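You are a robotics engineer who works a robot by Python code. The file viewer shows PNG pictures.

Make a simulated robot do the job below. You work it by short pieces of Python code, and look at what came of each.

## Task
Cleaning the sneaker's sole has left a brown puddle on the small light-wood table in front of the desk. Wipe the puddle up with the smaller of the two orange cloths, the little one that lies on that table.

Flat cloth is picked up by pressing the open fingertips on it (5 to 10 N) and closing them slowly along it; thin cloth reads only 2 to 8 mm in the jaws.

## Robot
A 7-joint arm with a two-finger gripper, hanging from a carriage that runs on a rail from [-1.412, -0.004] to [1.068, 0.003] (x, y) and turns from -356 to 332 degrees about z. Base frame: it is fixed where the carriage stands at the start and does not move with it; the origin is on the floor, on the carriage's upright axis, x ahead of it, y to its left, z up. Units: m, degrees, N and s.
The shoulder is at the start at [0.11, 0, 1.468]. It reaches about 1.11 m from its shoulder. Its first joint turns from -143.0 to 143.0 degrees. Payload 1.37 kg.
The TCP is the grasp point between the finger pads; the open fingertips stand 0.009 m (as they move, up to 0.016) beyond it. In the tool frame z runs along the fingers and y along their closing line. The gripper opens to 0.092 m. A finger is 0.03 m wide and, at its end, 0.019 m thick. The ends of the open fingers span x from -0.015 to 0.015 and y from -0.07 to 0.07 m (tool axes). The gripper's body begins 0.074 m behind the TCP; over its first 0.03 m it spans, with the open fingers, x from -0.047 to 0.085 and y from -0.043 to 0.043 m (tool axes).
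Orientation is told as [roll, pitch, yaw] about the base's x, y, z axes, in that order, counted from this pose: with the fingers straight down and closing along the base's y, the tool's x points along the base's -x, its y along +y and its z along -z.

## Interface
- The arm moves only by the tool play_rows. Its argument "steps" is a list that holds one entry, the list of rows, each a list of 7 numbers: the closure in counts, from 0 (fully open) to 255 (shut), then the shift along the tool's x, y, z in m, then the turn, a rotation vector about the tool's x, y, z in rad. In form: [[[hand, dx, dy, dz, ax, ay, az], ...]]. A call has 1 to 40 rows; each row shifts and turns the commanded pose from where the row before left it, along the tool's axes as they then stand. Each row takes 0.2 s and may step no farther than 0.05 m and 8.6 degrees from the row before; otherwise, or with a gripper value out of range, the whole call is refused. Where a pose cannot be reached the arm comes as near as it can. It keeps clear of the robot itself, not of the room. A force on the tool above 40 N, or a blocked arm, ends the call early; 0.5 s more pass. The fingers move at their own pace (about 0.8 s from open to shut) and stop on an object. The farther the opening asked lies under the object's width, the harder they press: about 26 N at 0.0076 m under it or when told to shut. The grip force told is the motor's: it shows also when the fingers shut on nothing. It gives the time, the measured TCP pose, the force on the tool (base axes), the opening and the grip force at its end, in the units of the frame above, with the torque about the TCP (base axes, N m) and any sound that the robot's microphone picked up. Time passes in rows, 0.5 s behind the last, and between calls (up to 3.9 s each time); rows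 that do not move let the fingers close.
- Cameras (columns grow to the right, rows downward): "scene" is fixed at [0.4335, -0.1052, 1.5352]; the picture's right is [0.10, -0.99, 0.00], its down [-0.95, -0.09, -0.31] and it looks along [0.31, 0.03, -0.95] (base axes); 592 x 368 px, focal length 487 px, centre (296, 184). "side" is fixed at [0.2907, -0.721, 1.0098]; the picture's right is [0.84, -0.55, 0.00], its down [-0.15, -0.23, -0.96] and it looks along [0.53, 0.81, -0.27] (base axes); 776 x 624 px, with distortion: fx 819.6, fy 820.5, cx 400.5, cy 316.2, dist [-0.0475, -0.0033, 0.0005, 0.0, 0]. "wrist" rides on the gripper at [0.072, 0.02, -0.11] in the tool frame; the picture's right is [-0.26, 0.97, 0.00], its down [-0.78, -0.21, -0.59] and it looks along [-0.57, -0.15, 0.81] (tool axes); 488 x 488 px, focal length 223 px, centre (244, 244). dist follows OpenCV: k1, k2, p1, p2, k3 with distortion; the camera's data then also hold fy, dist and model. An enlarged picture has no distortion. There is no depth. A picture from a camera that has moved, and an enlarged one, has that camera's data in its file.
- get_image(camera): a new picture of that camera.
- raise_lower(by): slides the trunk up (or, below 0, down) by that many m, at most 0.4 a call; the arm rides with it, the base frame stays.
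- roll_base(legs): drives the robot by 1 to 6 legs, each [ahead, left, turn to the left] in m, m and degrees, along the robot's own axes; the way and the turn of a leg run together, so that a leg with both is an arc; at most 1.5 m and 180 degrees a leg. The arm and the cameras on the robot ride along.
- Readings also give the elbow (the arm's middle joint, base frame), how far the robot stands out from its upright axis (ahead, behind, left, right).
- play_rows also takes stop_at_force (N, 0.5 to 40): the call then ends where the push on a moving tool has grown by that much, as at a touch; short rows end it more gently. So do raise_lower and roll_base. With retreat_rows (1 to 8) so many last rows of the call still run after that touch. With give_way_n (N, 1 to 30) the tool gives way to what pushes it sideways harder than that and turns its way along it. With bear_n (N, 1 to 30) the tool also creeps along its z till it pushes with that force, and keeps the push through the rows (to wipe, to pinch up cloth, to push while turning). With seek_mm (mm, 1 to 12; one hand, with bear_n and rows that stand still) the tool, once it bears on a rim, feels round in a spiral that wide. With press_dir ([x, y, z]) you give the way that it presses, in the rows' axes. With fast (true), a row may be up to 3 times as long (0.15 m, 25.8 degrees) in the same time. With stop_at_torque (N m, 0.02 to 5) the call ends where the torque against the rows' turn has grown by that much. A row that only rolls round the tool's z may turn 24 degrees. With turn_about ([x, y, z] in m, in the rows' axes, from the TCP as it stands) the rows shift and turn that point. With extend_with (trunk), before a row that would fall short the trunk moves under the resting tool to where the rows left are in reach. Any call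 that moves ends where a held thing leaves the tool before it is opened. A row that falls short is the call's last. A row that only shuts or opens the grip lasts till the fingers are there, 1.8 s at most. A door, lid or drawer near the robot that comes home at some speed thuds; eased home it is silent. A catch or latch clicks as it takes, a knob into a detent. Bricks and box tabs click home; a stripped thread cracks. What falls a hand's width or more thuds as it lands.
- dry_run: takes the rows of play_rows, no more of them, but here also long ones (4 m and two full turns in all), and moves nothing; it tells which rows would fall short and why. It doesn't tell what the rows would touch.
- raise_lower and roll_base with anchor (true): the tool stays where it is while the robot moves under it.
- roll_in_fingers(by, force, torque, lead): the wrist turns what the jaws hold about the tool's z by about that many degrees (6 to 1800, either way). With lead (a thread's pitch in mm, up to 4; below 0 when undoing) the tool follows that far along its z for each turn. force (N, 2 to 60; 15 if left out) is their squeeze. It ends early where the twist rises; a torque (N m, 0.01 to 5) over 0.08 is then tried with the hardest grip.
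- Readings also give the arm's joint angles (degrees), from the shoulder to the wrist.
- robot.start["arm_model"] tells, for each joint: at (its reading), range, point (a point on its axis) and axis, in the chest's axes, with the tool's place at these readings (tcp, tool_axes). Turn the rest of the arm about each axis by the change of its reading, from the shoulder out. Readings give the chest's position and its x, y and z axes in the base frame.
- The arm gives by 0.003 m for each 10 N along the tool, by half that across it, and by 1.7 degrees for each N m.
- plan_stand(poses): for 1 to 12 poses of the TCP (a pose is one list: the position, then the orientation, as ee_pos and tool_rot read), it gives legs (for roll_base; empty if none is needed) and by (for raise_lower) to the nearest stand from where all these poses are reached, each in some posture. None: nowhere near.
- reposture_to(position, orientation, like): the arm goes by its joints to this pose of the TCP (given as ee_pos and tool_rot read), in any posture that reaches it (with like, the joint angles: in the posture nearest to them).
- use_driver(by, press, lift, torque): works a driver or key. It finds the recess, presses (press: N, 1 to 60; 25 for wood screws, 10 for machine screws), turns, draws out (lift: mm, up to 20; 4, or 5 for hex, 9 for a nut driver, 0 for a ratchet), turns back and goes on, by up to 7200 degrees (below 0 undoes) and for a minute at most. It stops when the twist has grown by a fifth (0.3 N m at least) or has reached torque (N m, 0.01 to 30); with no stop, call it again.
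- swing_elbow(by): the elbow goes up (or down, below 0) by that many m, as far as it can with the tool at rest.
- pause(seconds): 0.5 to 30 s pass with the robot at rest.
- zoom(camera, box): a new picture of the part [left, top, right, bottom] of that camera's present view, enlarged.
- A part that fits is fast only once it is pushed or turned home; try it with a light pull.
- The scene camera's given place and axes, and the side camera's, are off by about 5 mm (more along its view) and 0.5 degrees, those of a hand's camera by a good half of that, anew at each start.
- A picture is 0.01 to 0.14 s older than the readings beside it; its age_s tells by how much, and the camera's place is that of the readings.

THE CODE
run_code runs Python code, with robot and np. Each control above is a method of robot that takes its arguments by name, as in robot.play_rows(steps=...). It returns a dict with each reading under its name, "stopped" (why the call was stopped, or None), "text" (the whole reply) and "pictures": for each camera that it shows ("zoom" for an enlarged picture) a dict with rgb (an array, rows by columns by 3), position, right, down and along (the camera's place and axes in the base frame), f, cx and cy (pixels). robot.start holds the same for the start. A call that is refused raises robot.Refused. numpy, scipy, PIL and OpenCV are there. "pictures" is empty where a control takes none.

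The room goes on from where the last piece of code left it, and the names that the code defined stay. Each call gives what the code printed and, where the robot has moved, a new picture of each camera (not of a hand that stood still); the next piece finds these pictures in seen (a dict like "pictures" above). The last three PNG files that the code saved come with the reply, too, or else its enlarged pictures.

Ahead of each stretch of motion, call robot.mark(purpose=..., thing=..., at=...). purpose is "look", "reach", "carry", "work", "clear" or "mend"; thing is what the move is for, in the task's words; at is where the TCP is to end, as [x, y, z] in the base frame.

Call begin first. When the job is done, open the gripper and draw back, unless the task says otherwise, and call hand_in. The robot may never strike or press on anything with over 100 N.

Request:
begin()

```text
The code runs in /workdir/runs/start0.
time_s: 0.0
ee_pos: [0.6558, 0.1184, 0.9384]
tool_rot: [0.0, 0.0, 0.1]
contact_force: [0.2, 0.2, 0.3]
wrist_torque: [0.04, 0.01, -0.02]
finger_gap: 0.0921
grasp_force: 0.0
joint angles: [21.4, 11.1, -35.8, 19.0, -63.9, -39.3, -6.5]
elbow: [0.4306, 0.1436, 1.1564]
trunk travel left (down, up): [-0.3, 0.281]
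robot x, y, heading: [-0.0005, -0.0044, -0.1]
stands out: [0.713, 0.14, 0.216, 0.115]
chest position: [-0.0007, 0.0003, 1.3834]
chest axes: [[1.0, 0.0, 0.0], [0.0, 1.0, 0.0], [0.0, 0.0, 1.0]]
at 0 s; pictures: scene, wrist, side
```

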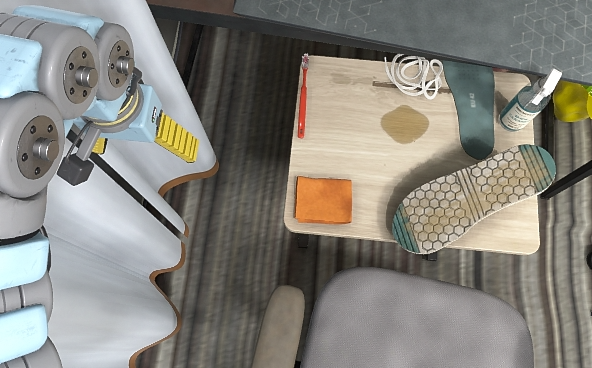

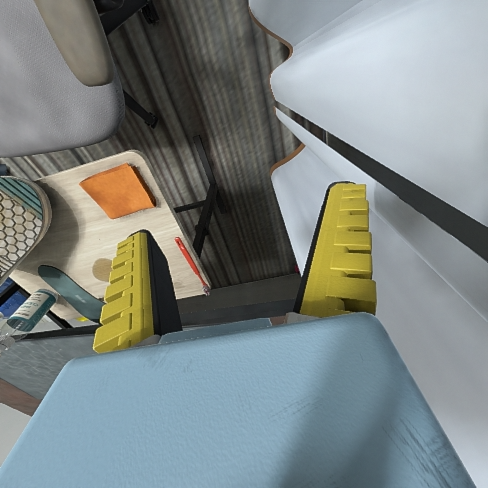

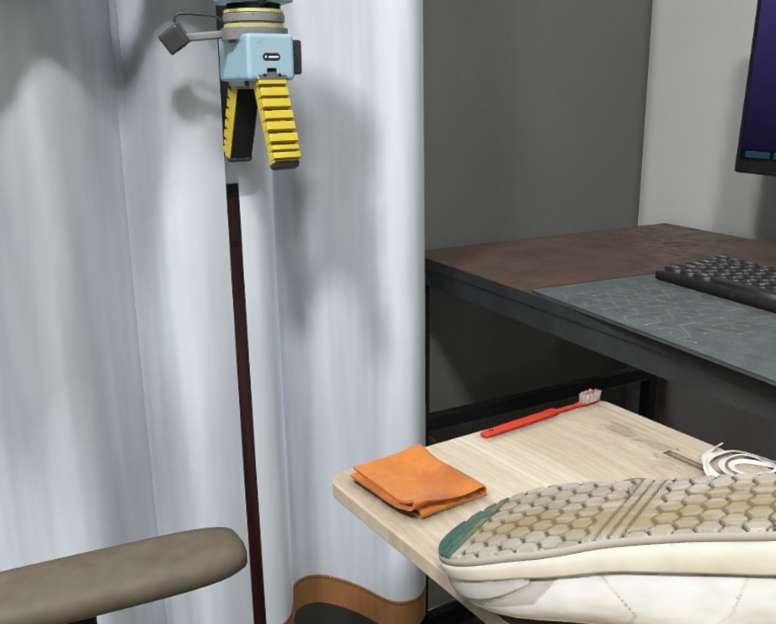

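```python
from PIL import Image
print(robot.start.keys())
print(robot.start['arm_model'])
for k,p in robot.start['pictures'].items():
    print(k,{a:b for a,b in p.items() if a!='rgb'})
z1=robot.zoom(camera='scene',box=[270,30,570,270])
z2=robot.zoom(camera='scene',box=[350,50,470,170])
z3=robot.zoom(camera='side',box=[320,400,540,560])
Z=[z['pictures']['zoom'] for z in (z1,z2,z3)]
for i,p in enumerate(Z):
    print({a:b for a,b in p.items() if a!='rgb'},p['rgb'].shape)
    Image.fromarray(p['rgb']).save(f'z{i}.png')
```

```text
dict_keys(['stopped', 'text', 'time_s', 'ee_pos', 'tool_rot', 'contact_force', 'wrist_torque', 'finger_gap', 'grasp_force', 'joint angles', 'elbow', 'trunk travel left (down, up)', 'robot x, y, heading', 'stands out', 'chest position', 'chest axes', 'pictures', 'arm_model'])
{'at': [21.41, 11.12, -35.77, 19.03, -63.85, -39.34, -6.46], 'range': [[-141.0, 141.0], [-24.0, 37.0], [-36.0, 36.0], [-17.0, 37.0], [-164.0, 164.0], [-39.0, 39.0], [-172.0, 172.0]], 'point': [[0.11, 0.0, 0.085], [0.1463, -0.0142, -0.13], [0.224, -0.0019, -0.2331], [0.432, 0.1441, -0.2254], [0.4918, 0.1374, -0.1933], [0.6547, 0.119, -0.2308], [0.6547, 0.119, -0.2908]], 'axis': [[0.0, 0.0, -1.0], [-1.0951, -2.793, 0.0], [-1.5552, 0.6098, -1.0997], [1.4802, -1.9402, -3.1693], [0.877, -0.0991, 0.4702], [-0.3364, -2.9811, -0.0008], [0.0006, 0.0002, -1.0]], 'slides': [False, False, False, False, False, False, False], 'tcp': [0.6548, 0.1191, -0.4437], 'tool_axes': [[-1.0, -0.0004, -0.0006], [-0.0004, 1.0, 0.0002], [0.0006, 0.0002, -1.0]]}
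scene {'position': array([ 0.4335, -0.1052,  1.5352]), 'right': array([ 0.0997, -0.995 ,  0.    ]), 'down': array([-0.9459, -0.0948, -0.3104]), 'along': array([ 0.3088,  0.031 , -0.9506]), 'f': 487.3, 'cx': 296.0, 'cy': 184.0, 'age_s': 0.114}
wrist {'position': array([0.5825, 0.138 , 1.0478]), 'right': array([0.262 , 0.9651, 0.0015]), 'down': array([ 0.7794, -0.2125,  0.5893]), 'along': array([ 0.569 , -0.1533, -0.8079]), 'f': 223.2, 'cx': 244.0, 'cy': 244.0, 'age_s': 0.048}
side {'position': array([ 0.2907, -0.721 ,  1.0098]), 'right': array([ 0.837 , -0.5472,  0.    ]), 'down': array([-0.1476, -0.2258, -0.9629]), 'along': array([ 0.5269,  0.8059, -0.2698]), 'f': 819.6, 'cx': 400.5, 'cy': 316.2, 'fy': 820.5, 'dist': array([-0.0475, -0.0033,  0.0005,  0.    ,  0.    ]), 'model': 'radial', 'age_s': 0.103}
{'position': array([ 0.4335, -0.1052,  1.5352]), 'right': array([ 0.0997, -0.995 ,  0.    ]), 'down': array([-0.9459, -0.0948, -0.3104]), 'along': array([ 0.3088,  0.031 , -0.9506]), 'f': 747.1, 'cx': 138.1, 'cy': 236.1, 'age_s': 0.114} (368, 592, 3)
{'position': array([ 0.4335, -0.1052,  1.5352]), 'right': array([ 0.0997, -0.995 ,  0.    ]), 'down': array([-0.9459, -0.0948, -0.3104]), 'along': array([ 0.3088,  0.031 , -0.9506]), 'f': 1494.3, 'cx': -53.6, 'cy': 410.9, 'age_s': 0.114} (368, 592, 3)
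{'position': array([ 0.2907, -0.721 ,  1.0098]), 'right': array([ 0.837 , -0.5472,  0.    ]), 'down': array([-0.1476, -0.2258, -0.9629]), 'along': array([ 0.5269,  0.8059, -0.2698]), 'f': 2875.6, 'cx': 283.7, 'cy': -262.2, 'age_s': 0.103} (628, 776, 3)
at 0 s; pictures: z0.png, z1.png, z2.png
```

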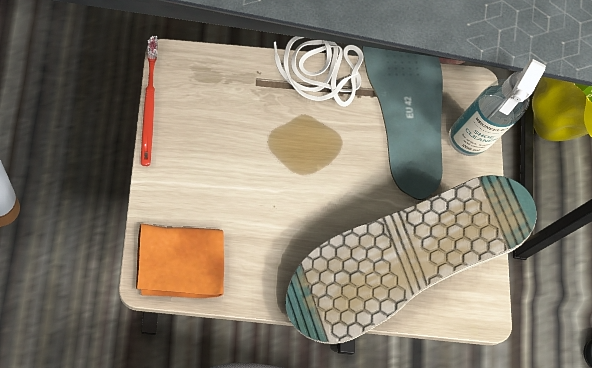

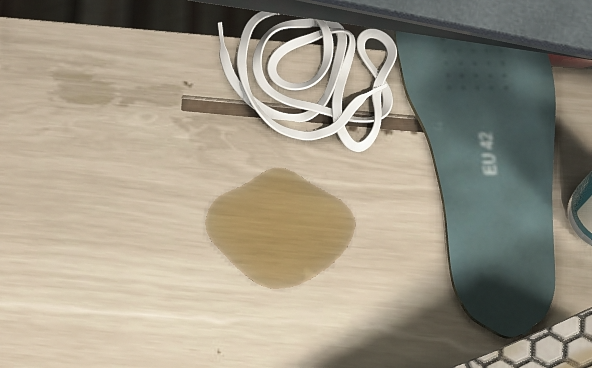

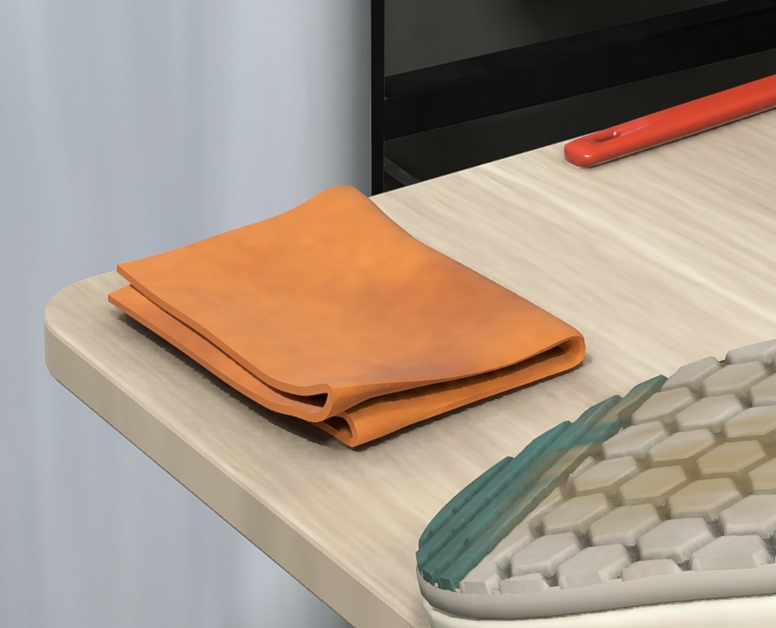

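```python
Z4=robot.zoom(camera='scene',box=[275,160,385,240])['pictures']['zoom']
Z5=robot.zoom(camera='wrist',box=[60,130,230,300])['pictures']['zoom']
Z6=robot.zoom(camera='side',box=[460,340,776,594])['pictures']['zoom']
for i,p in enumerate((Z4,Z5,Z6)):
    print({a:b for a,b in p.items() if a!='rgb'},p['rgb'].shape)
    im=Image.fromarray(p['rgb']); 
    im.save(f'z{i}.png')
```

```text
{'position': array([ 0.4335, -0.1052,  1.5352]), 'right': array([ 0.0997, -0.995 ,  0.    ]), 'down': array([-0.9459, -0.0948, -0.3104]), 'along': array([ 0.3088,  0.031 , -0.9506]), 'f': 2241.4, 'cx': 139.6, 'cy': 110.4, 'age_s': 0.114} (368, 592, 3)
{'position': array([0.5825, 0.138 , 1.0478]), 'right': array([0.262 , 0.9651, 0.0015]), 'down': array([ 0.7794, -0.2125,  0.5893]), 'along': array([ 0.569 , -0.1533, -0.8079]), 'f': 640.6, 'cx': 528.2, 'cy': 327.2, 'age_s': 0.048} (488, 488, 3)
{'position': array([ 0.2907, -0.721 ,  1.0098]), 'right': array([ 0.837 , -0.5472,  0.    ]), 'down': array([-0.1476, -0.2258, -0.9629]), 'along': array([ 0.5269,  0.8059, -0.2698]), 'f': 1974.6, 'cx': -143.4, 'cy': -54.1, 'age_s': 0.103} (628, 776, 3)
at 0 s; pictures: z0.png, z1.png, z2.png
```

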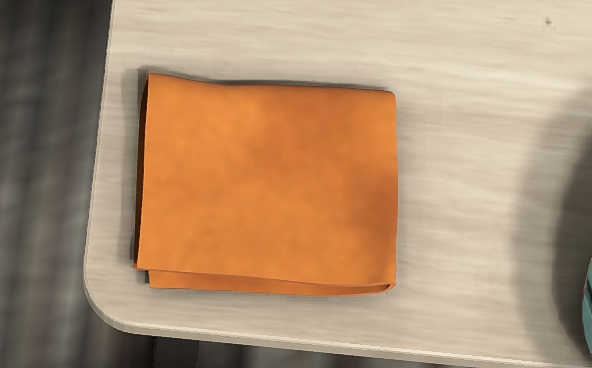

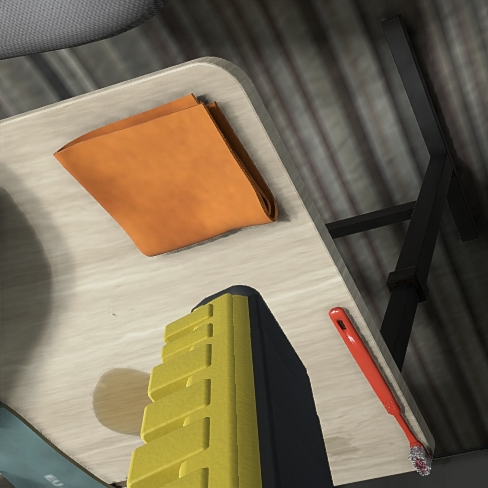

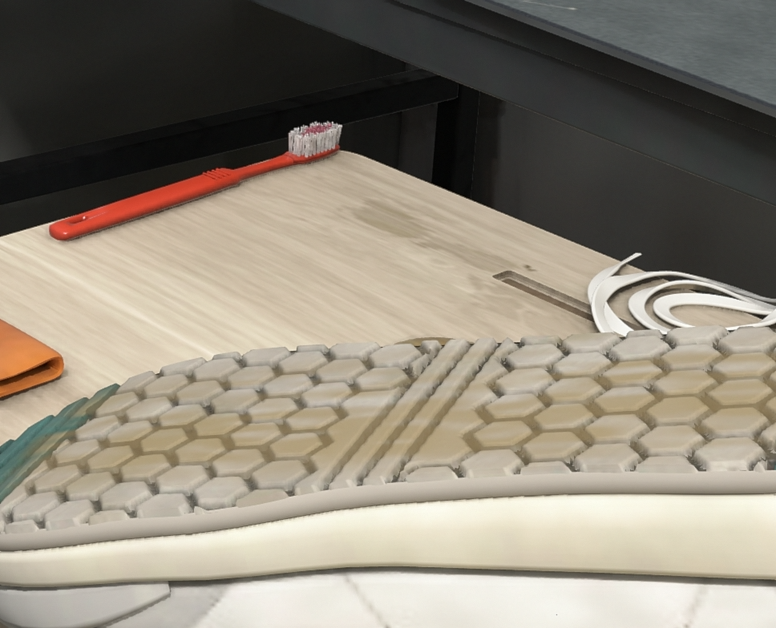

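```python
np.set_printoptions(precision=4,suppress=True)
def ray(p,u,v):
    d=np.array(p['along'])+np.array(p['right'])*(u-p['cx'])/p['f']+np.array(p['down'])*(v-p['cy'])/p.get('fy',p['f'])
    return np.array(p['position']),d/np.linalg.norm(d)
def tri(*obs):
    A=np.zeros((3,3));b=np.zeros(3);R=[ray(*o) for o in obs]
    for o,d in R:
        M=np.eye(3)-np.outer(d,d);A+=M;b+=M@o
    x=np.linalg.solve(A,b)
    return x,np.array([np.linalg.norm(np.cross(x-o,d)) for o,d in R])
def onz(p,u,v,z):
    o,d=ray(p,u,v);return o+d*(z-o[2])/d[2]
def proj(p,x):
    d=np.array(x)-p['position'];z=d@p['along']
    return np.array([p['cx']+p['f']*(d@p['right'])/z,p['cy']+p.get('fy',p['f'])*(d@p['down'])/z])
print('cloth near-left top',tri((Z4,138,267),(Z[2],118,265),(Z5,201,104)))
print('cloth far-left top',tri((Z4,149,73),(Z[2],345,185),(Z5,272,220)))
print('cloth far-right',tri((Z4,395,93),(Z[2],583,338),(Z5,148,255)))
print('cloth near-right top',tri((Z4,394,286),(Z[2],331,388),(Z5,55,153)))
print('cloth near-left low',tri((Z4,150,287),(Z[2],108,296),(Z5,192,95)))
print('brush end',tri((Z[0],146,165),(Z[2],572,156),(Z5,334,309)))
print('slot left',tri((Z[1],182,97),(Z6,511,271)),tri((Z[1],181,111),(Z6,492,277)))
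print('speck',tri((Z[1],188,84),(Z6,530,268)))
print('speck2',tri((Z4,548,21),(Z5,114,314)))
print('slot',)
```

```text
cloth near-left top (array([ 0.6503, -0.084 ,  0.6536]), array([0.0034, 0.0016, 0.0042]))
cloth far-left top (array([ 0.7313, -0.0797,  0.6557]), array([0.0044, 0.0003, 0.0043]))
cloth far-right (array([ 0.736 , -0.1827,  0.6489]), array([0.0036, 0.0016, 0.0048]))
cloth near-right top (array([ 0.652 , -0.1861,  0.6604]), array([0.0023, 0.0021, 0.0041]))
cloth near-left low (array([ 0.6443, -0.0894,  0.6481]), array([0.003 , 0.0013, 0.0036]))
brush end (array([ 0.8171, -0.078 ,  0.6428]), array([0.0038, 0.0011, 0.0046]))
slot left (array([ 0.9639, -0.213 ,  0.6393]), array([0.001, 0.001])) (array([ 0.9526, -0.2126,  0.6394]), array([0.0005, 0.0005]))
speck (array([ 0.9734, -0.2161,  0.6398]), array([0.0004, 0.0004]))
speck2 (array([ 0.7764, -0.2448,  0.6422]), array([0.004, 0.004]))
slot
at 0 s; pictures: none, as the robot has not moved
```

```python
zt=0.640
for n,uv in dict(top=(278,168),left=(205,222),right=(356,224),bottom=(276,290),c=(280,228),lace1=(358,152),lace2=(305,143),lace3=(245,110),insole1=(440,190),insole2=(447,260),insole3=(470,320),insole4=(425,130)).items():
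    print(n,onz(Z[1],*uv,zt))
S0=robot.start['pictures']
Z7=robot.zoom(camera='side',box=[420,430,776,624])['pictures']['zoom']
Z8=robot.zoom(camera='scene',box=[380,135,570,260])['pictures']['zoom']
Z9=robot.zoom(camera='scene',box=[130,0,400,160])['pictures']['zoom']
for i,p in enumerate((Z7,Z8,Z9)):
    Image.fromarray(p['rgb']).save(f'z{i}.png')
```

```text
top [ 0.9155 -0.2786  0.64  ]
left [ 0.8712 -0.2321  0.64  ]
right [ 0.8797 -0.3309  0.64  ]
bottom [ 0.8275 -0.2801  0.64  ]
c [ 0.8718 -0.2813  0.64  ]
lace1 [ 0.9327 -0.3314  0.64  ]
lace2 [ 0.9359 -0.296   0.64  ]
lace3 [ 0.9568 -0.2551  0.64  ]
insole1 [ 0.91   -0.3859  0.64  ]
insole2 [ 0.8598 -0.3903  0.64  ]
insole3 [ 0.819  -0.4049  0.64  ]
insole4 [ 0.9538 -0.376   0.64  ]
at 0 s; pictures: z0.png, z1.png, z2.png
```

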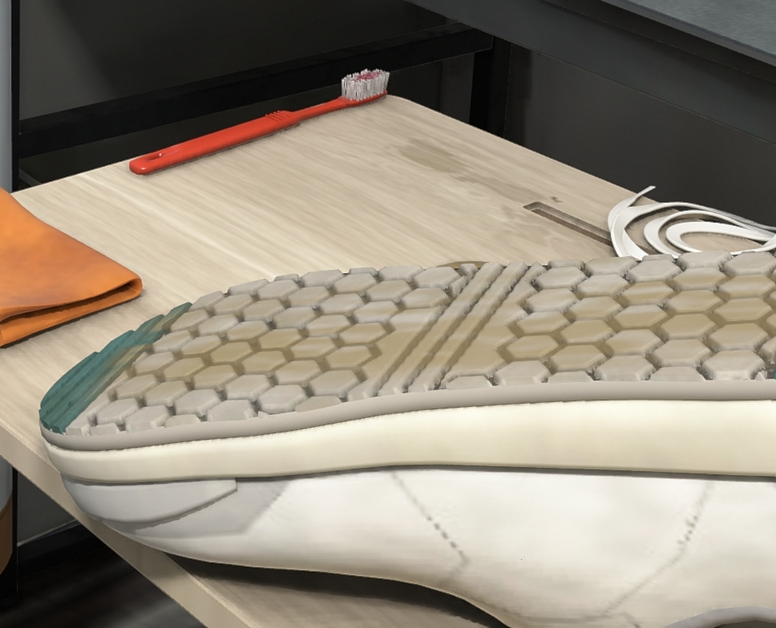

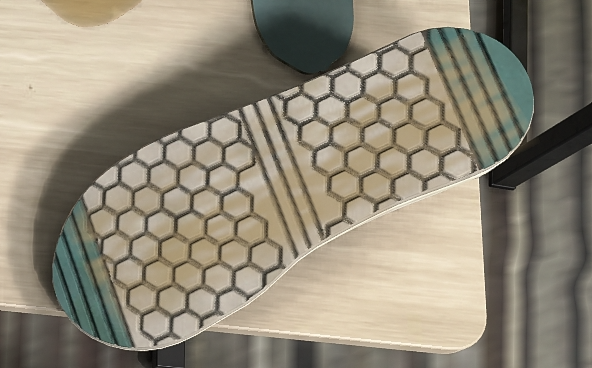

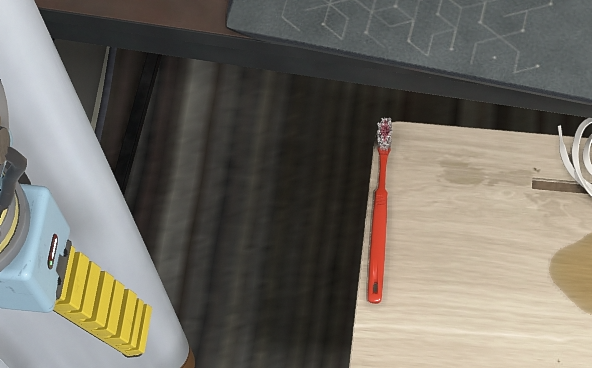

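```python
import cv2
side=S0['side']
def und(u,v):
    K=np.array([[side['f'],0,side['cx']],[0,side['fy'],side['cy']],[0,0,1]])
    return cv2.undistortPoints(np.array([[[u,v]]],float),K,side['dist'],P=K)[0,0]
print('mat corner',tri((Z9,227,27),(side,*und(533,290))))
zd=tri((Z9,227,27),(side,*und(533,290)))[0][2]
print('desk edge',onz(side,*und(775,385),zd),onz(side,*und(427,259),zd),onz(S0['scene'],590,82,zd),onz(S0['scene'],400,41,zd))
print('shoe teal corner',tri((Z8,80,196),(Z7,190,303)))
print('shoe groove',tri((Z8,256,104),(Z7,505,264)),tri((Z8,308,246),(Z7,410,390)))
for uv in [(53,270),(80,196),(130,150),(200,120),(260,100),(330,72),(420,30),(500,45)]:
    print(onz(Z8,*uv,0.74))
# top-down map
def topdown(p,z,x0=0.58,x1=1.06,y0=-0.58,y1=0.0,res=0.0007):
    xs=np.arange(x1,x0,-res);ys=np.arange(y1,y0,-res)
    X,Y=np.meshgrid(xs,ys,indexing='ij')
    D=np.stack([X,Y,np.full_like(X,z)],-1)-p['position']
    zz=D@p['along']
    u=p['cx']+p['f']*(D@p['right'])/zz;v=p['cy']+p.get('fy',p['f'])*(D@p['down'])/zz
    im=cv2.remap(p['rgb'],u.astype('f4'),v.astype('f4'),cv2.INTER_CUBIC)
    for x in np.arange(np.ceil(x0*20)/20,x1,0.05):
        r=int((x1-x)/res);im[r,::4]=(0,0,255);cv2.putText(im,f'{x:.2f}',(0,r),0,0.4,(255,255,0))
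    for y in np.arange(np.ceil(y0*20)/20,y1,0.05):
        c=int((y1-y)/res)
        if c<im.shape[1]: im[::4,c]=(0,0,255);cv2.putText(im,f'{y:.2f}',(c,10),0,0.4,(255,255,0))
    return im
Image.fromarray(topdown(Z[0],zt)).save('td.png')
for yaw in (0,90,-90):
    print(yaw,robot.plan_stand(poses=[[0.69,-0.135,0.65,0,0,yaw],[0.69,-0.135,0.76,0,0,yaw],[0.87,-0.20,0.655,0,0,yaw],[0.89,-0.33,0.655,0,0,yaw],[0.83,-0.33,0.655,0,0,yaw],[0.87,-0.28,0.76,0,0,yaw]])['text'])
```

```text
mat corner (array([1.023 , 0.0745, 0.7473]), array([0.0002, 0.0002]))
desk edge [ 0.9638 -0.322   0.7473] [1.0215 0.3202 0.7473] [ 0.9379 -0.594   0.7473] [ 0.9905 -0.2459  0.7473]
shoe teal corner (array([ 0.6923, -0.2696,  0.6903]), array([0.0017, 0.0017]))
shoe groove (array([ 0.7487, -0.3648,  0.7308]), array([0.0002, 0.0002])) (array([ 0.6668, -0.397 ,  0.7246]), array([0.0007, 0.0007]))
[ 0.6333 -0.2469  0.74  ]
[ 0.6785 -0.2607  0.74  ]
[ 0.7093 -0.2888  0.74  ]
[ 0.7319 -0.3292  0.74  ]
[ 0.748  -0.3643  0.74  ]
[ 0.7699 -0.4057  0.74  ]
[ 0.8023 -0.4599  0.74  ]
[ 0.7973 -0.507   0.74  ]
0 legs: [[0.297, 0.0009, 0.0], [0.0, 0.0, 15.0]]
by: -0.1
90 legs: [[0.297, 0.0009, 0.0], [0.0, 0.0, 15.0]]
by: -0.1
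-90 legs: [[0.297, 0.0009, 0.0], [0.0, 0.0, 15.0]]
by: -0.1
at 0 s; pictures: scene, wrist, side, td.png
```

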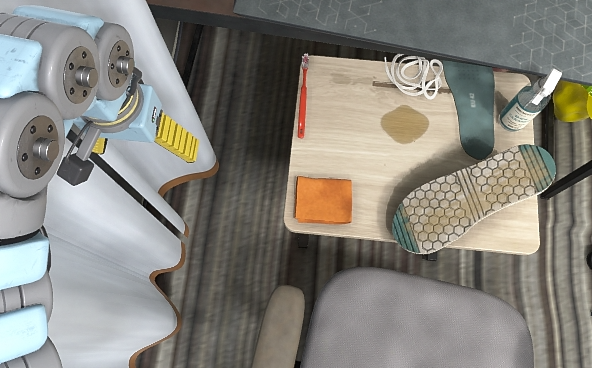

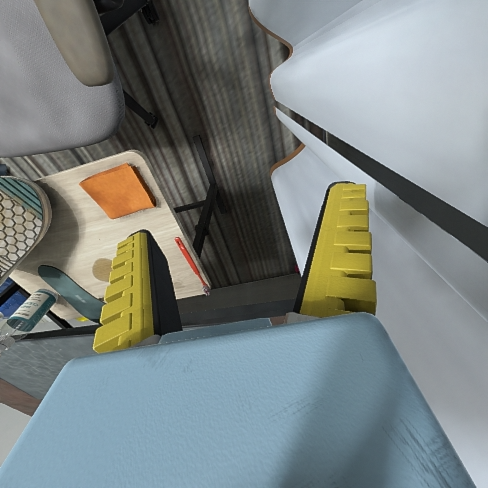

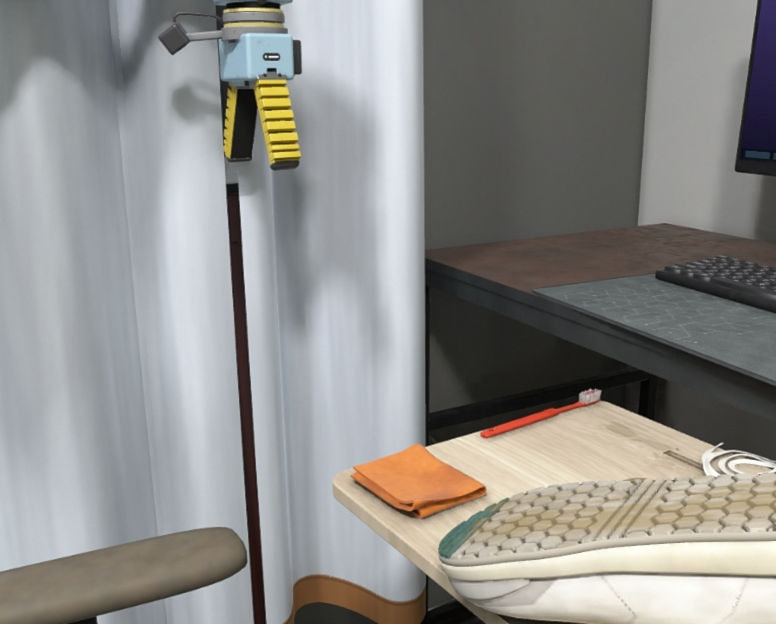

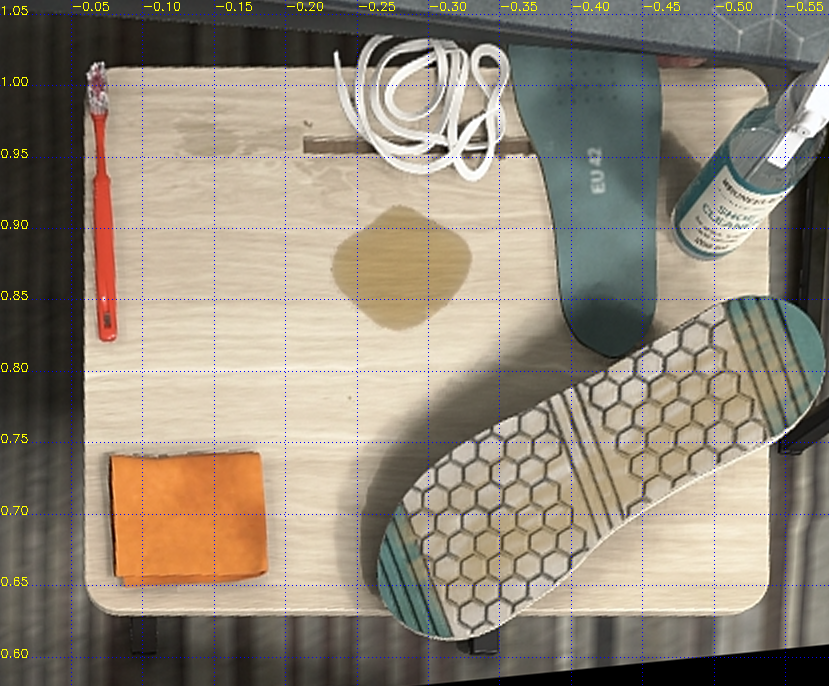

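```python
from scipy.spatial.transform import Rotation as Rot
from scipy.optimize import least_squares
AM=robot.start['arm_model']
q0=np.array(AM['at']);rng=np.array(AM['range']);PT=np.array(AM['point']);AX=np.array(AM['axis'])
R0=np.diag([-1.,1,-1])
def Rof(rpy): return Rot.from_euler('xyz',rpy,degrees=True).as_matrix()@R0
def fk(q):
    R=np.eye(3);t=np.zeros(3);pts=[]
    for i in range(7):
        pts.append(R@PT[i]+t)
        Ri=Rot.from_rotvec(AX[i]*np.radians(q[i]-q0[i])).as_matrix()
        t=t+R@(PT[i]-Ri@PT[i]);R=R@Ri
    return R@np.array(AM['tcp'])+t,R@np.array(AM['tool_axes']).T,np.array(pts)
mid=rng.mean(1);half=(rng[:,1]-rng[:,0])/2
def ik(p,R,stand,qs):
    bx,hd,dz=stand
    Rb=Rot.from_euler('z',hd,degrees=True).as_matrix();c=np.array([bx,0,1.3834+dz])
    pl=Rb.T@(np.array(p)-c);Rl=Rb.T@R
    def f(q):
        a,B,_=fk(q)
        return np.r_[(a-pl)*100,Rot.from_matrix(B@Rl.T).as_rotvec()*30,0.1*((q-mid)/half)**3]
    s=least_squares(f,np.clip(qs,rng[:,0]+.5,rng[:,1]-.5),bounds=(rng[:,0],rng[:,1]))
    return s.x,np.linalg.norm(s.fun[:6]),(fk(s.x)[2]@Rb.T+c)
for stand in [(0.3,0,-0.1),(0.3,15,-0.1),(0.25,0,-0.2),(0.2,0,-0.2),(0.15,0,-0.25),(0.2,-20,-0.2),(0.3,0,-0.2)]:
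    print(stand)
    q=q0
    for p,y in [([0.69,-0.133,0.76],0),([0.69,-0.133,0.655],0),([0.87,-0.2,0.655],0),([0.89,-0.335,0.655],0),([0.89,-0.335,0.655],-90)]:
        q,e,pts=ik(p,Rof([0,0,y]),stand,q)
        print('  ',q.round(0),round(e,3),pts[3],pts[4])
```

```text
(0.3, 0, -0.1)
   [ 36.   5. -36.  37. -94. -38. -97.] 0.569 [0.7237 0.0853 0.9977] [0.7164 0.0228 1.0242]
   [ 41.  -2. -31.  35. -67. -36. -85.] 0.001 [0.671  0.0855 0.9137] [0.6767 0.0208 0.9344]
   [ 52.   5. -26.  21. -50. -34. -46.] 0.0 [ 0.7209 -0.0472  0.9359] [ 0.7675 -0.0949  0.9498]
   [ 48.  14.  -7.  12. -10. -30. -39.] 1.777 [ 0.7192 -0.2015  0.9821] [ 0.7726 -0.2439  0.9831]
   [ 48.  14.  -7.  12. -10. -30.  51.] 1.77 [ 0.7192 -0.2015  0.982 ] [ 0.7726 -0.2439  0.9831]
(0.3, 15, -0.1)
   [ 54.   5. -34.  37. -91. -39. -99.] 0.001 [0.7245 0.0882 0.9824] [0.7152 0.0282 1.0134]
   [ 61.  -1. -30.  34. -66. -36. -87.] 0.001 [0.6769 0.0858 0.9143] [0.6808 0.0209 0.9348]
   [ 70.   7. -25.  19. -47. -33. -44.] 0.0 [ 0.7179 -0.0534  0.9427] [ 0.7663 -0.1     0.9545]
   [ 65.  14.  -7.  12. -10. -29. -41.] 3.265 [ 0.7094 -0.185   0.9854] [ 0.7613 -0.2293  0.9872]
   [ 65.  14.  -7.  12. -10. -29.  49.] 3.258 [ 0.7094 -0.185   0.9854] [ 0.7613 -0.2293  0.9872]
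(0.25, 0, -0.2)
   [  28.   11.  -36.   36. -109.  -39.  -93.] 2.573 [0.6941 0.1089 0.9559] [0.69   0.0508 0.9914]
   [ 33.   5. -33.  35. -86. -39. -85.] 0.001 [0.669  0.0899 0.8774] [0.6748 0.0294 0.9084]
   [ 49.   9. -28.  20. -53. -38. -41.] 0.001 [ 0.7026 -0.0531  0.8924] [ 0.7497 -0.0944  0.9193]
   [ 45.  17.  -7.  12.  -9. -33. -35.] 1.728 [ 0.6982 -0.2021  0.9423] [ 0.753  -0.2405  0.9556]
   [ 45.  17.  -7.  12.  -9. -33.  55.] 1.721 [ 0.6982 -0.202   0.9423] [ 0.753  -0.2405  0.9556]
(0.2, 0, -0.2)
   [ 28.  10. -36.  33. -99. -39. -80.] 3.316 [0.6402 0.108  0.9446] [0.6502 0.0515 0.9814]
   [ 34.   5. -33.  32. -80. -39. -73.] 0.001 [0.6233 0.0807 0.8774] [0.6414 0.0227 0.9084]
   [ 33.  20.  -7.   7.  -7. -29. -20.] 0.001 [ 0.6921 -0.1348  0.9876] [ 0.756  -0.1582  0.9842]
   [ 43.  18.  -7.  12.  -8. -32. -33.] 5.13 [ 0.6569 -0.1897  0.9468] [ 0.713  -0.2258  0.9609]
   [ 43.  18.  -7.  12.  -8. -32.  57.] 5.123 [ 0.6569 -0.1896  0.9468] [ 0.713  -0.2258  0.9609]
(0.15, 0, -0.25)
   [ 27.  11. -36.  31. -97. -39. -70.] 6.033 [0.5951 0.1114 0.9113] [0.613  0.0601 0.9525]
   [ 36.   7. -36.  29. -84. -39. -64.] 0.494 [0.5902 0.0704 0.8715] [0.617  0.0163 0.9033]
   [ 31.  19.  -7.  12.  -8. -35. -21.] 1.823 [ 0.6448 -0.1168  0.9226] [ 0.7061 -0.1398  0.9416]
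   [ 41.  19.  -7.  12.  -7. -33. -30.] 7.61 [ 0.6196 -0.1822  0.9274] [ 0.6758 -0.2153  0.9473]
   [ 41.  19.  -7.  12.  -7. -33.  60.] 7.603 [ 0.6196 -0.1822  0.9274] [ 0.6758 -0.2153  0.9473]
(0.2, -20, -0.2)
   [   3.   10.  -36.   34. -100.  -39.  -75.] 3.27 [0.6213 0.1032 0.9454] [0.6356 0.0475 0.9821]
   [  8.   5. -33.  32. -81. -39. -68.] 0.001 [0.6065 0.0747 0.8774] [0.6292 0.0184 0.9084]
   [ 10.  20.  -7.   5.  -7. -28. -16.] 0.0 [ 0.6945 -0.1496  0.9979] [ 0.7597 -0.1683  0.9908]
   [ 20.  18.  -7.  12.  -9. -32. -30.] 4.165 [ 0.6599 -0.2077  0.9456] [ 0.7179 -0.2408  0.9595]
   [ 19.  18.  -7.  12.  -9. -32.  60.] 4.158 [ 0.6599 -0.2077  0.9456] [ 0.7179 -0.2408  0.9595]
(0.3, 0, -0.2)
   [  30.   11.  -36.   37. -115.  -39. -101.] 2.483 [0.7496 0.0957 0.9604] [0.7397 0.038  0.9954]
   [ 36.   5. -36.  37. -93. -37. -97.] 0.469 [0.7218 0.0856 0.8948] [0.7146 0.0229 0.9207]
   [ 47.   7. -30.  25. -63. -39. -56.] 0.001 [ 0.7438 -0.0151  0.8792] [ 0.7783 -0.0655  0.9097]
   [ 48.  21.  -7.   5.  -6. -27. -35.] 0.0 [ 0.7445 -0.2333  1.0047] [ 0.7998 -0.272   0.995 ]
   [ 48.  21.  -7.   5.  -6. -27.  55.] 0.0 [ 0.7446 -0.2331  1.0049] [ 0.7999 -0.2718  0.9951]
at 0 s; pictures: none, as the robot has not moved
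```

```python
rs=np.arange(0.26,0.72,0.03)
print('z\\r  ',' '.join(f'{r:5.2f}' for r in rs))
for z in np.arange(0.96,0.62,-0.03):
    out=[]
    for r in rs:
        best=None
        for qs in (q0,[40,-2,-31,35,-67,-36,-85],[20,7,-20,15,-40,-30,-10]):
            q,e,_=ik([0.11+r,0,z],Rof([0,0,0]),(0,0,0),np.array(qs,float))
            m=np.min((half-np.abs(q-mid))[[1,2,3,5]])
            if e<0.02 and (best is None or m>best): best=m
        out.append('  -  ' if best is None else f'{best:5.1f}')
    print(f'{z:.2f} ',' '.join(out))
```

```text
z\r    0.26  0.29  0.32  0.35  0.38  0.41  0.44  0.47  0.50  0.53  0.56  0.59  0.62  0.65  0.68  0.71
0.96    -     -     -     -     -     -     -     -     -     -     -    10.9   6.3   -     -     -  
0.93    -     -     -     -     -     -     -     -     -     -     0.0  11.4   5.9   -     -     -  
0.90    -     -     -     -     -     -     -     0.0   0.0   0.0   0.0  11.5   -     -     -     -  
0.87    -     -     -     0.0   0.0   0.0   0.0   0.0   0.0   0.0   1.1  11.2   -     -     -     -  
0.84    -     -     0.2   0.2   0.2   0.2   0.3   0.4   0.8   1.4   2.9  10.3   -     -     -     -  
0.81    -     -     0.9   1.2   1.2   1.3   1.4   1.7   2.1   3.0  14.5   -     -     -     -     -  
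0.78    -     0.2   1.9   2.3   2.4   2.5   2.7   3.0   3.6   4.8  13.3   -     -     -     -     -  
0.75    0.0   1.4   3.1   3.5   3.7   3.8   4.1   4.5   5.3   7.5   -     -     -     -     -     -  
0.72    1.2   2.8   4.5   4.9   5.1   5.3   5.6   6.2   7.5  14.7   -     -     -     -     -     -  
0.69    2.9   4.4   6.1   6.4   6.6   6.9   7.4   8.3  17.5   -     -     -     -     -     -     -  
0.66    4.8   6.3   7.9   8.1   8.3   8.7   9.5  11.4   -     -     -     -     -     -     -     -  
0.63    6.8   8.4   9.8   9.9  10.3  10.9  12.5  14.1   -     -     -     -     -     -     -     -
at 0 s; pictures: none, as the robot has not moved
```

```python
print('curtain',tri((S0['scene'],218,168),(S0['wrist'],272,172)),tri((S0['scene'],187,240),(S0['wrist'],271,78)))
print('armrest',tri((S0['scene'],288,287),(S0['wrist'],98,86),(side,*und(243,545))))
last=robot.start
def pose(r=None):
    r=r or last
    return np.array(r['ee_pos'],float),Rof(r['tool_rot'])
def rows_from(path,p=None,R=None):
    """path: list of (pos,R,hand)"""
    if p is None: p,R=pose()
    rows=[]
    for pn,Rn,h in path:
        rows.append([float(h),*map(float,R.T@(np.array(pn)-p)),*map(float,Rot.from_matrix(R.T@Rn).as_rotvec())])
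        p,R=np.array(pn,float),Rn
    return rows
def line(p,R,p1,R1,h0,h1,n,ease=True):
    rv=Rot.from_matrix(R.T@R1).as_rotvec();out=[]
    for i in range(1,n+1):
        s=i/n
        if ease: s=0.5*s+0.5*(3*s*s-2*s**3)
        out.append((p+(np.array(p1)-p)*s,R@Rot.from_rotvec(rv*s).as_matrix(),round(h0+(h1-h0)*i/n)))
    return out
p,R=pose()
rows=rows_from(line(p,R,[0.60,-0.133,0.84],Rof([0,0,0]),0,85,10))
print(robot.dry_run(steps=[rows])['text'])
```

```text
curtain (array([0.8878, 0.1693, 0.1973]), array([0.0062, 0.0062])) (array([0.609 , 0.1757, 0.47  ]), array([0.025, 0.025]))
armrest (array([ 0.5304, -0.0853,  0.6088]), array([0.005 , 0.0045, 0.0036]))
every row is in reach
at 0 s; pictures: scene, wrist, side
```

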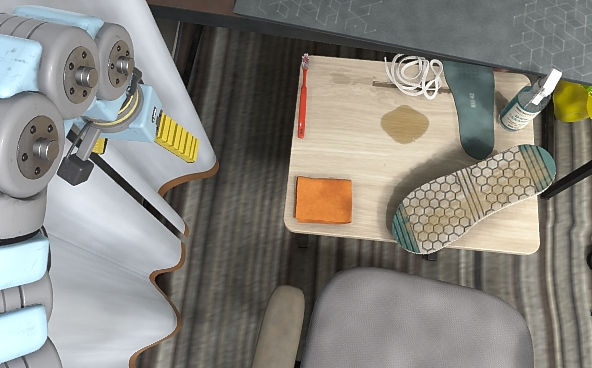

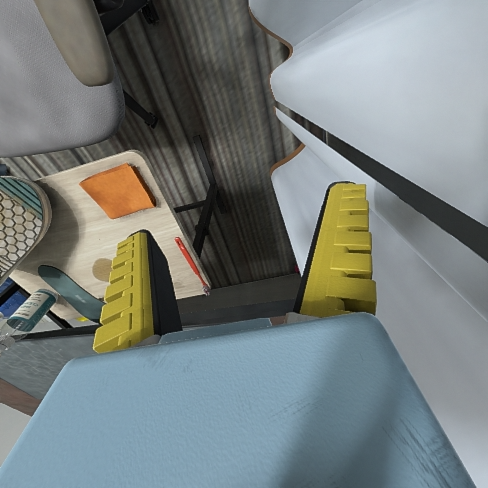

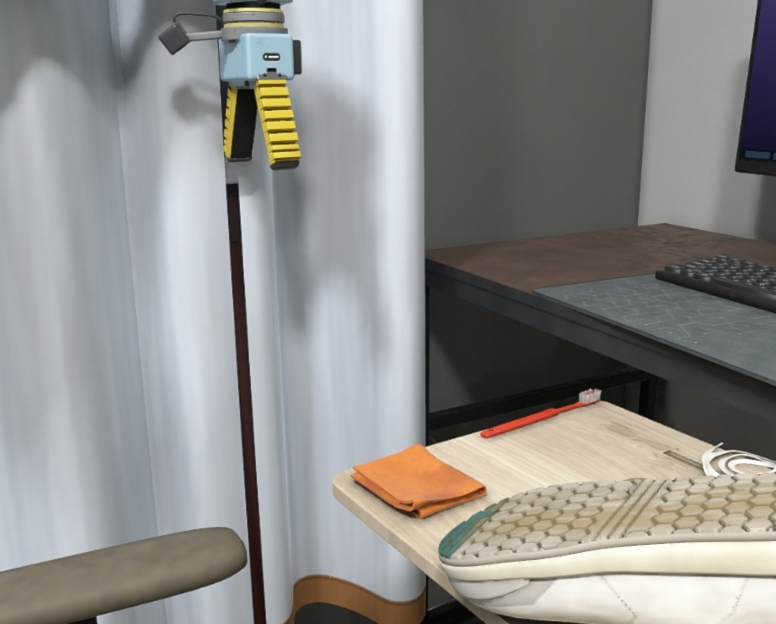

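```python
robot.mark(purpose='reach',thing='the little orange cloth',at=[0.692,-0.133,0.665])
last=robot.play_rows(steps=[rows]);print(last['text'])
if not last['stopped']:
    last=robot.roll_base(legs=[[0.09,0,0]]);print(last['text'])
```

```text
time_s: 2.5
ee_pos: [0.5996, -0.1316, 0.8391]
tool_rot: [0.2, 0.1, 0.1]
contact_force: [-0.1, -0.4, 0.0]
wrist_torque: [-0.04, -0.02, 0.0]
finger_gap: 0.0622
grasp_force: 1.4
joint angles: [39.2, 6.8, -29.6, 22.7, -59.4, -37.0, -40.1]
elbow: [0.4223, 0.0129, 1.0818]
joints allow a turn about the tool's z of: [210.0, -130.0]
trunk travel left (down, up): [-0.3, 0.281]
robot x, y, heading: [-0.0005, -0.0044, -0.1]
stands out: [0.667, 0.14, 0.121, 0.2]
chest position: [-0.0007, 0.0004, 1.3833]
chest axes: [[1.0, 0.0, 0.0001], [0.0, 1.0, 0.0001], [-0.0001, -0.0001, 1.0]]
time_s: 3.8
ee_pos: [0.6886, -0.1318, 0.8398]
tool_rot: [0.1, 0.0, 0.1]
contact_force: [0.2, -0.6, 0.2]
wrist_torque: [-0.02, 0.04, 0.0]
finger_gap: 0.0622
grasp_force: 1.3
joint angles: [39.1, 6.8, -29.6, 22.8, -59.4, -37.0, -40.1]
elbow: [0.5162, 0.0129, 1.0778]
trunk travel left (down, up): [-0.3, 0.281]
robot x, y, heading: [0.0935, -0.0004, 0.1]
stands out: [0.667, 0.14, 0.121, 0.2]
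chest position: [0.0912, -0.0005, 1.3822]
chest axes: [[1.0, 0.0, 0.0001], [0.0, 1.0, 0.0], [-0.0001, 0.0, 1.0]]
at 4 s; pictures: scene, wrist, side
```

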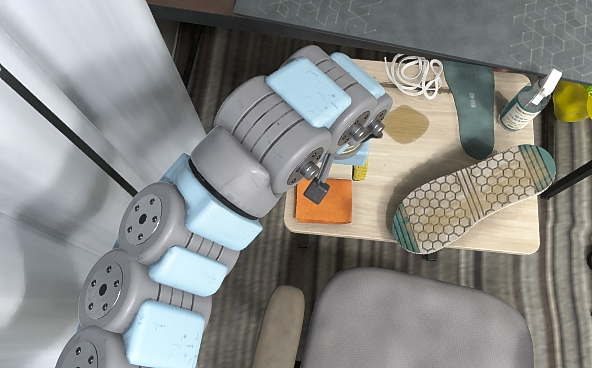

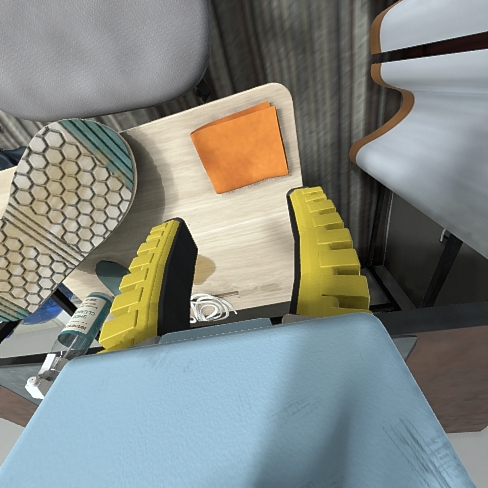

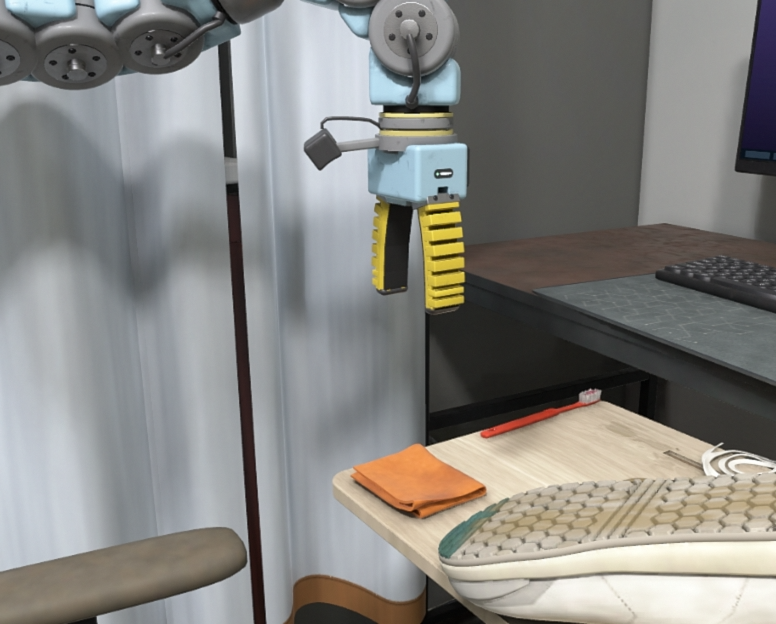

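```python
W1=robot.zoom(camera='wrist',box=[170,70,310,210])['pictures']['zoom']
W1full=seen['wrist']
last=robot.raise_lower(by=-0.11);print(last['text'])
W2full=robot.get_image(camera='wrist')['pictures']['wrist']
W2=robot.zoom(camera='wrist',box=[130,60,350,280])['pictures']['zoom']
Image.fromarray(np.hstack([W1['rgb'],W2['rgb']])).save('w.png')
```

```text
time_s: 5.7
ee_pos: [0.6894, -0.1327, 0.7311]
tool_rot: [0.1, 0.0, 0.1]
contact_force: [0.1, 0.4, 0.0]
wrist_torque: [-0.01, 0.01, 0.03]
finger_gap: 0.0622
grasp_force: 1.9
joint angles: [39.0, 6.9, -29.8, 22.8, -59.9, -37.1, -40.4]
elbow: [0.516, 0.0125, 0.9693]
trunk travel left (down, up): [-0.19, 0.391]
robot x, y, heading: [0.0939, -0.0004, 0.1]
stands out: [0.667, 0.14, 0.122, 0.2]
chest position: [0.0911, 0.0011, 1.2717]
chest axes: [[1.0, 0.0, 0.0], [0.0, 1.0, 0.0], [0.0, 0.0, 1.0]]
at 6 s; pictures: scene, wrist, side, w.png
```

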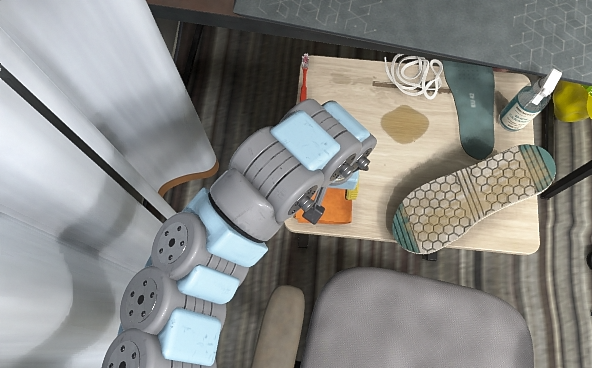

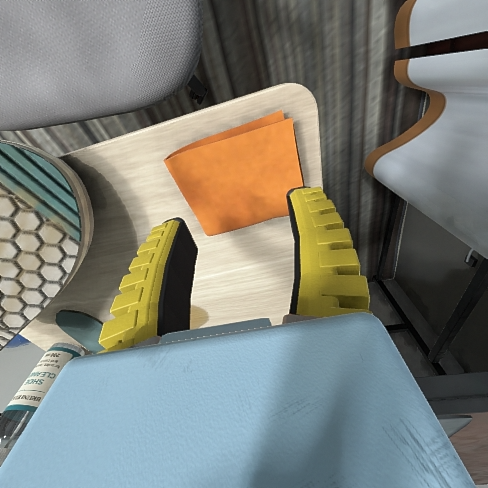

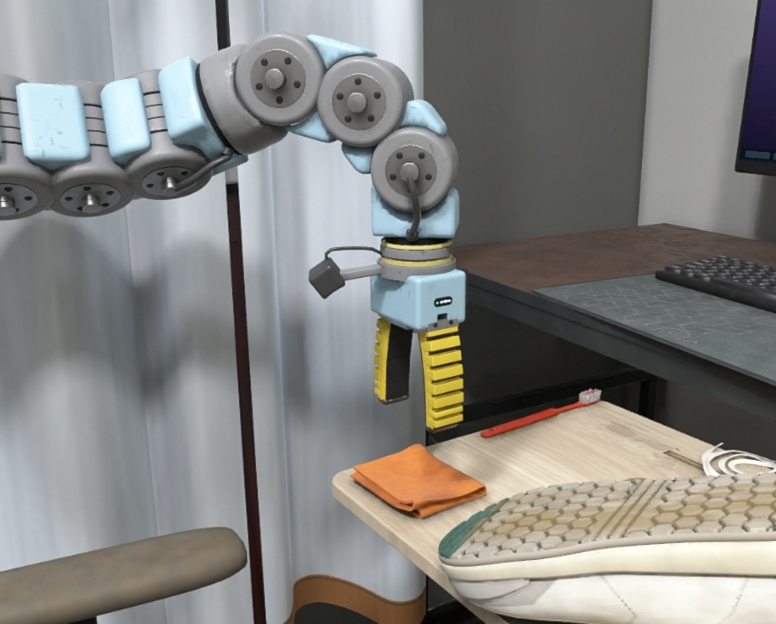

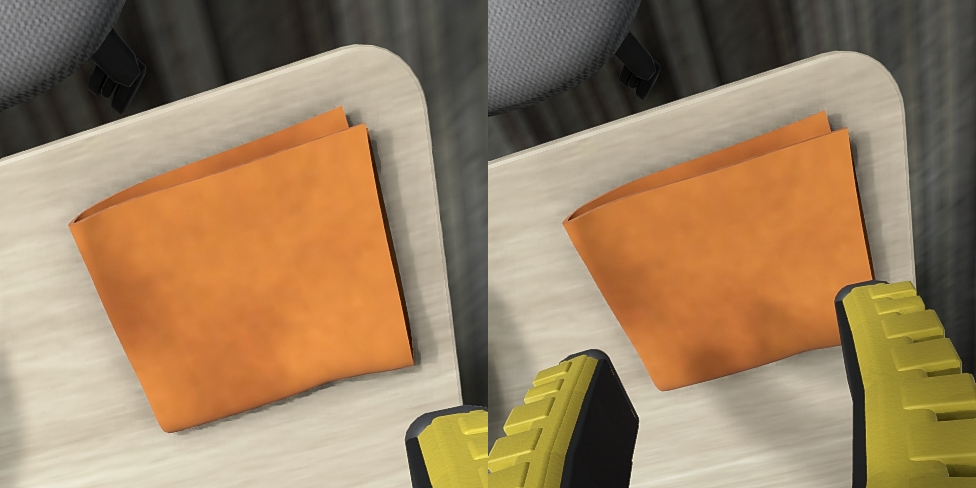

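```python
print(tri((W1,367,125),(W2,848-488,128),(Z5,201,104)),onz(W2,848-488,128,0.654))
print(tri((W1,70,224),(W2,564-488,222),(Z5,55,153)),onz(W2,564-488,222,0.660))
print(tri((W1,165,431),(W2,661-488,390),(Z5,148,255)),onz(W2,661-488,390,0.649))
print(tri((W1,413,364),(Z5,272,220)),onz(W1,413,364,0.656))
p,R=pose()
print(proj(side,p+[0,0.031,-0.014]),proj(side,p+[0,-0.031,-0.014]))
```

```text
(array([ 0.647 , -0.0845,  0.6534]), array([0.0011, 0.0015, 0.0008])) [ 0.648  -0.0856  0.654 ]
(array([ 0.6489, -0.1877,  0.6582]), array([0.001 , 0.0018, 0.0008])) [ 0.6499 -0.1884  0.66  ]
(array([ 0.7316, -0.1827,  0.6497]), array([0.0007, 0.0019, 0.0012])) [ 0.7337 -0.1845  0.649 ]
(array([ 0.7277, -0.0806,  0.6543]), array([0.0004, 0.0004])) [ 0.7275 -0.0808  0.656 ]
[395.1246 402.7691] [432.4295 424.1897]
at 6 s; pictures: none, as the robot has not moved
```

```python
p,R=pose()
Rg=Rof([0,0,2])
path=line(p,R,[0.690,-0.134,0.678],Rg,85,85,4)
last=robot.play_rows(steps=[rows_from(path)]);print(last['ee_pos'],last['stopped'])
last=robot.play_rows(steps=[[[85,0,0,0.003,0,0,0]]*9],stop_at_force=4);print(last['text'])
def snap(*specs,name='s.png'):
    ims=[];out=[]
    for c,b in specs:
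        q=robot.zoom(camera=c,box=b)['pictures']['zoom'];out.append(q);ims.append(q['rgb'])
    h=max(i.shape[0] for i in ims)
    Image.fromarray(np.hstack([np.pad(i,((0,h-i.shape[0]),(0,0),(0,0))) for i in ims])).save(name)
    return out
_=snap(('side',[320,390,540,560]),('wrist',[120,100,380,340]))
```

```text
[0.6906, -0.1334, 0.6774] None
time_s: 9.0
ee_pos: [0.6916, -0.1343, 0.6618]
tool_rot: [0.3, -0.2, 1.8]
contact_force: [-1.0, 0.9, 2.8]
wrist_torque: [0.09, 0.05, 0.0]
finger_gap: 0.0622
grasp_force: 1.9
joint angles: [45.0, 5.9, -27.7, 19.7, -52.6, -33.7, -37.4]
elbow: [0.5052, -0.002, 0.9332]
joints allow a turn about the tool's z of: [210.0, -140.0]
trunk travel left (down, up): [-0.188, 0.393]
robot x, y, heading: [0.0939, -0.0004, 0.1]
stands out: [0.668, 0.14, 0.109, 0.202]
chest position: [0.0911, 0.0012, 1.2717]
chest axes: [[1.0, 0.0, 0.0001], [0.0, 1.0, 0.0001], [-0.0001, -0.0001, 1.0]]
stopped in row 8: the force on the tool changed by as much as was asked; the commanded pose now lies on the row's line, as far along as the tool got
at 9 s; pictures: scene, wrist, side, s.png
```

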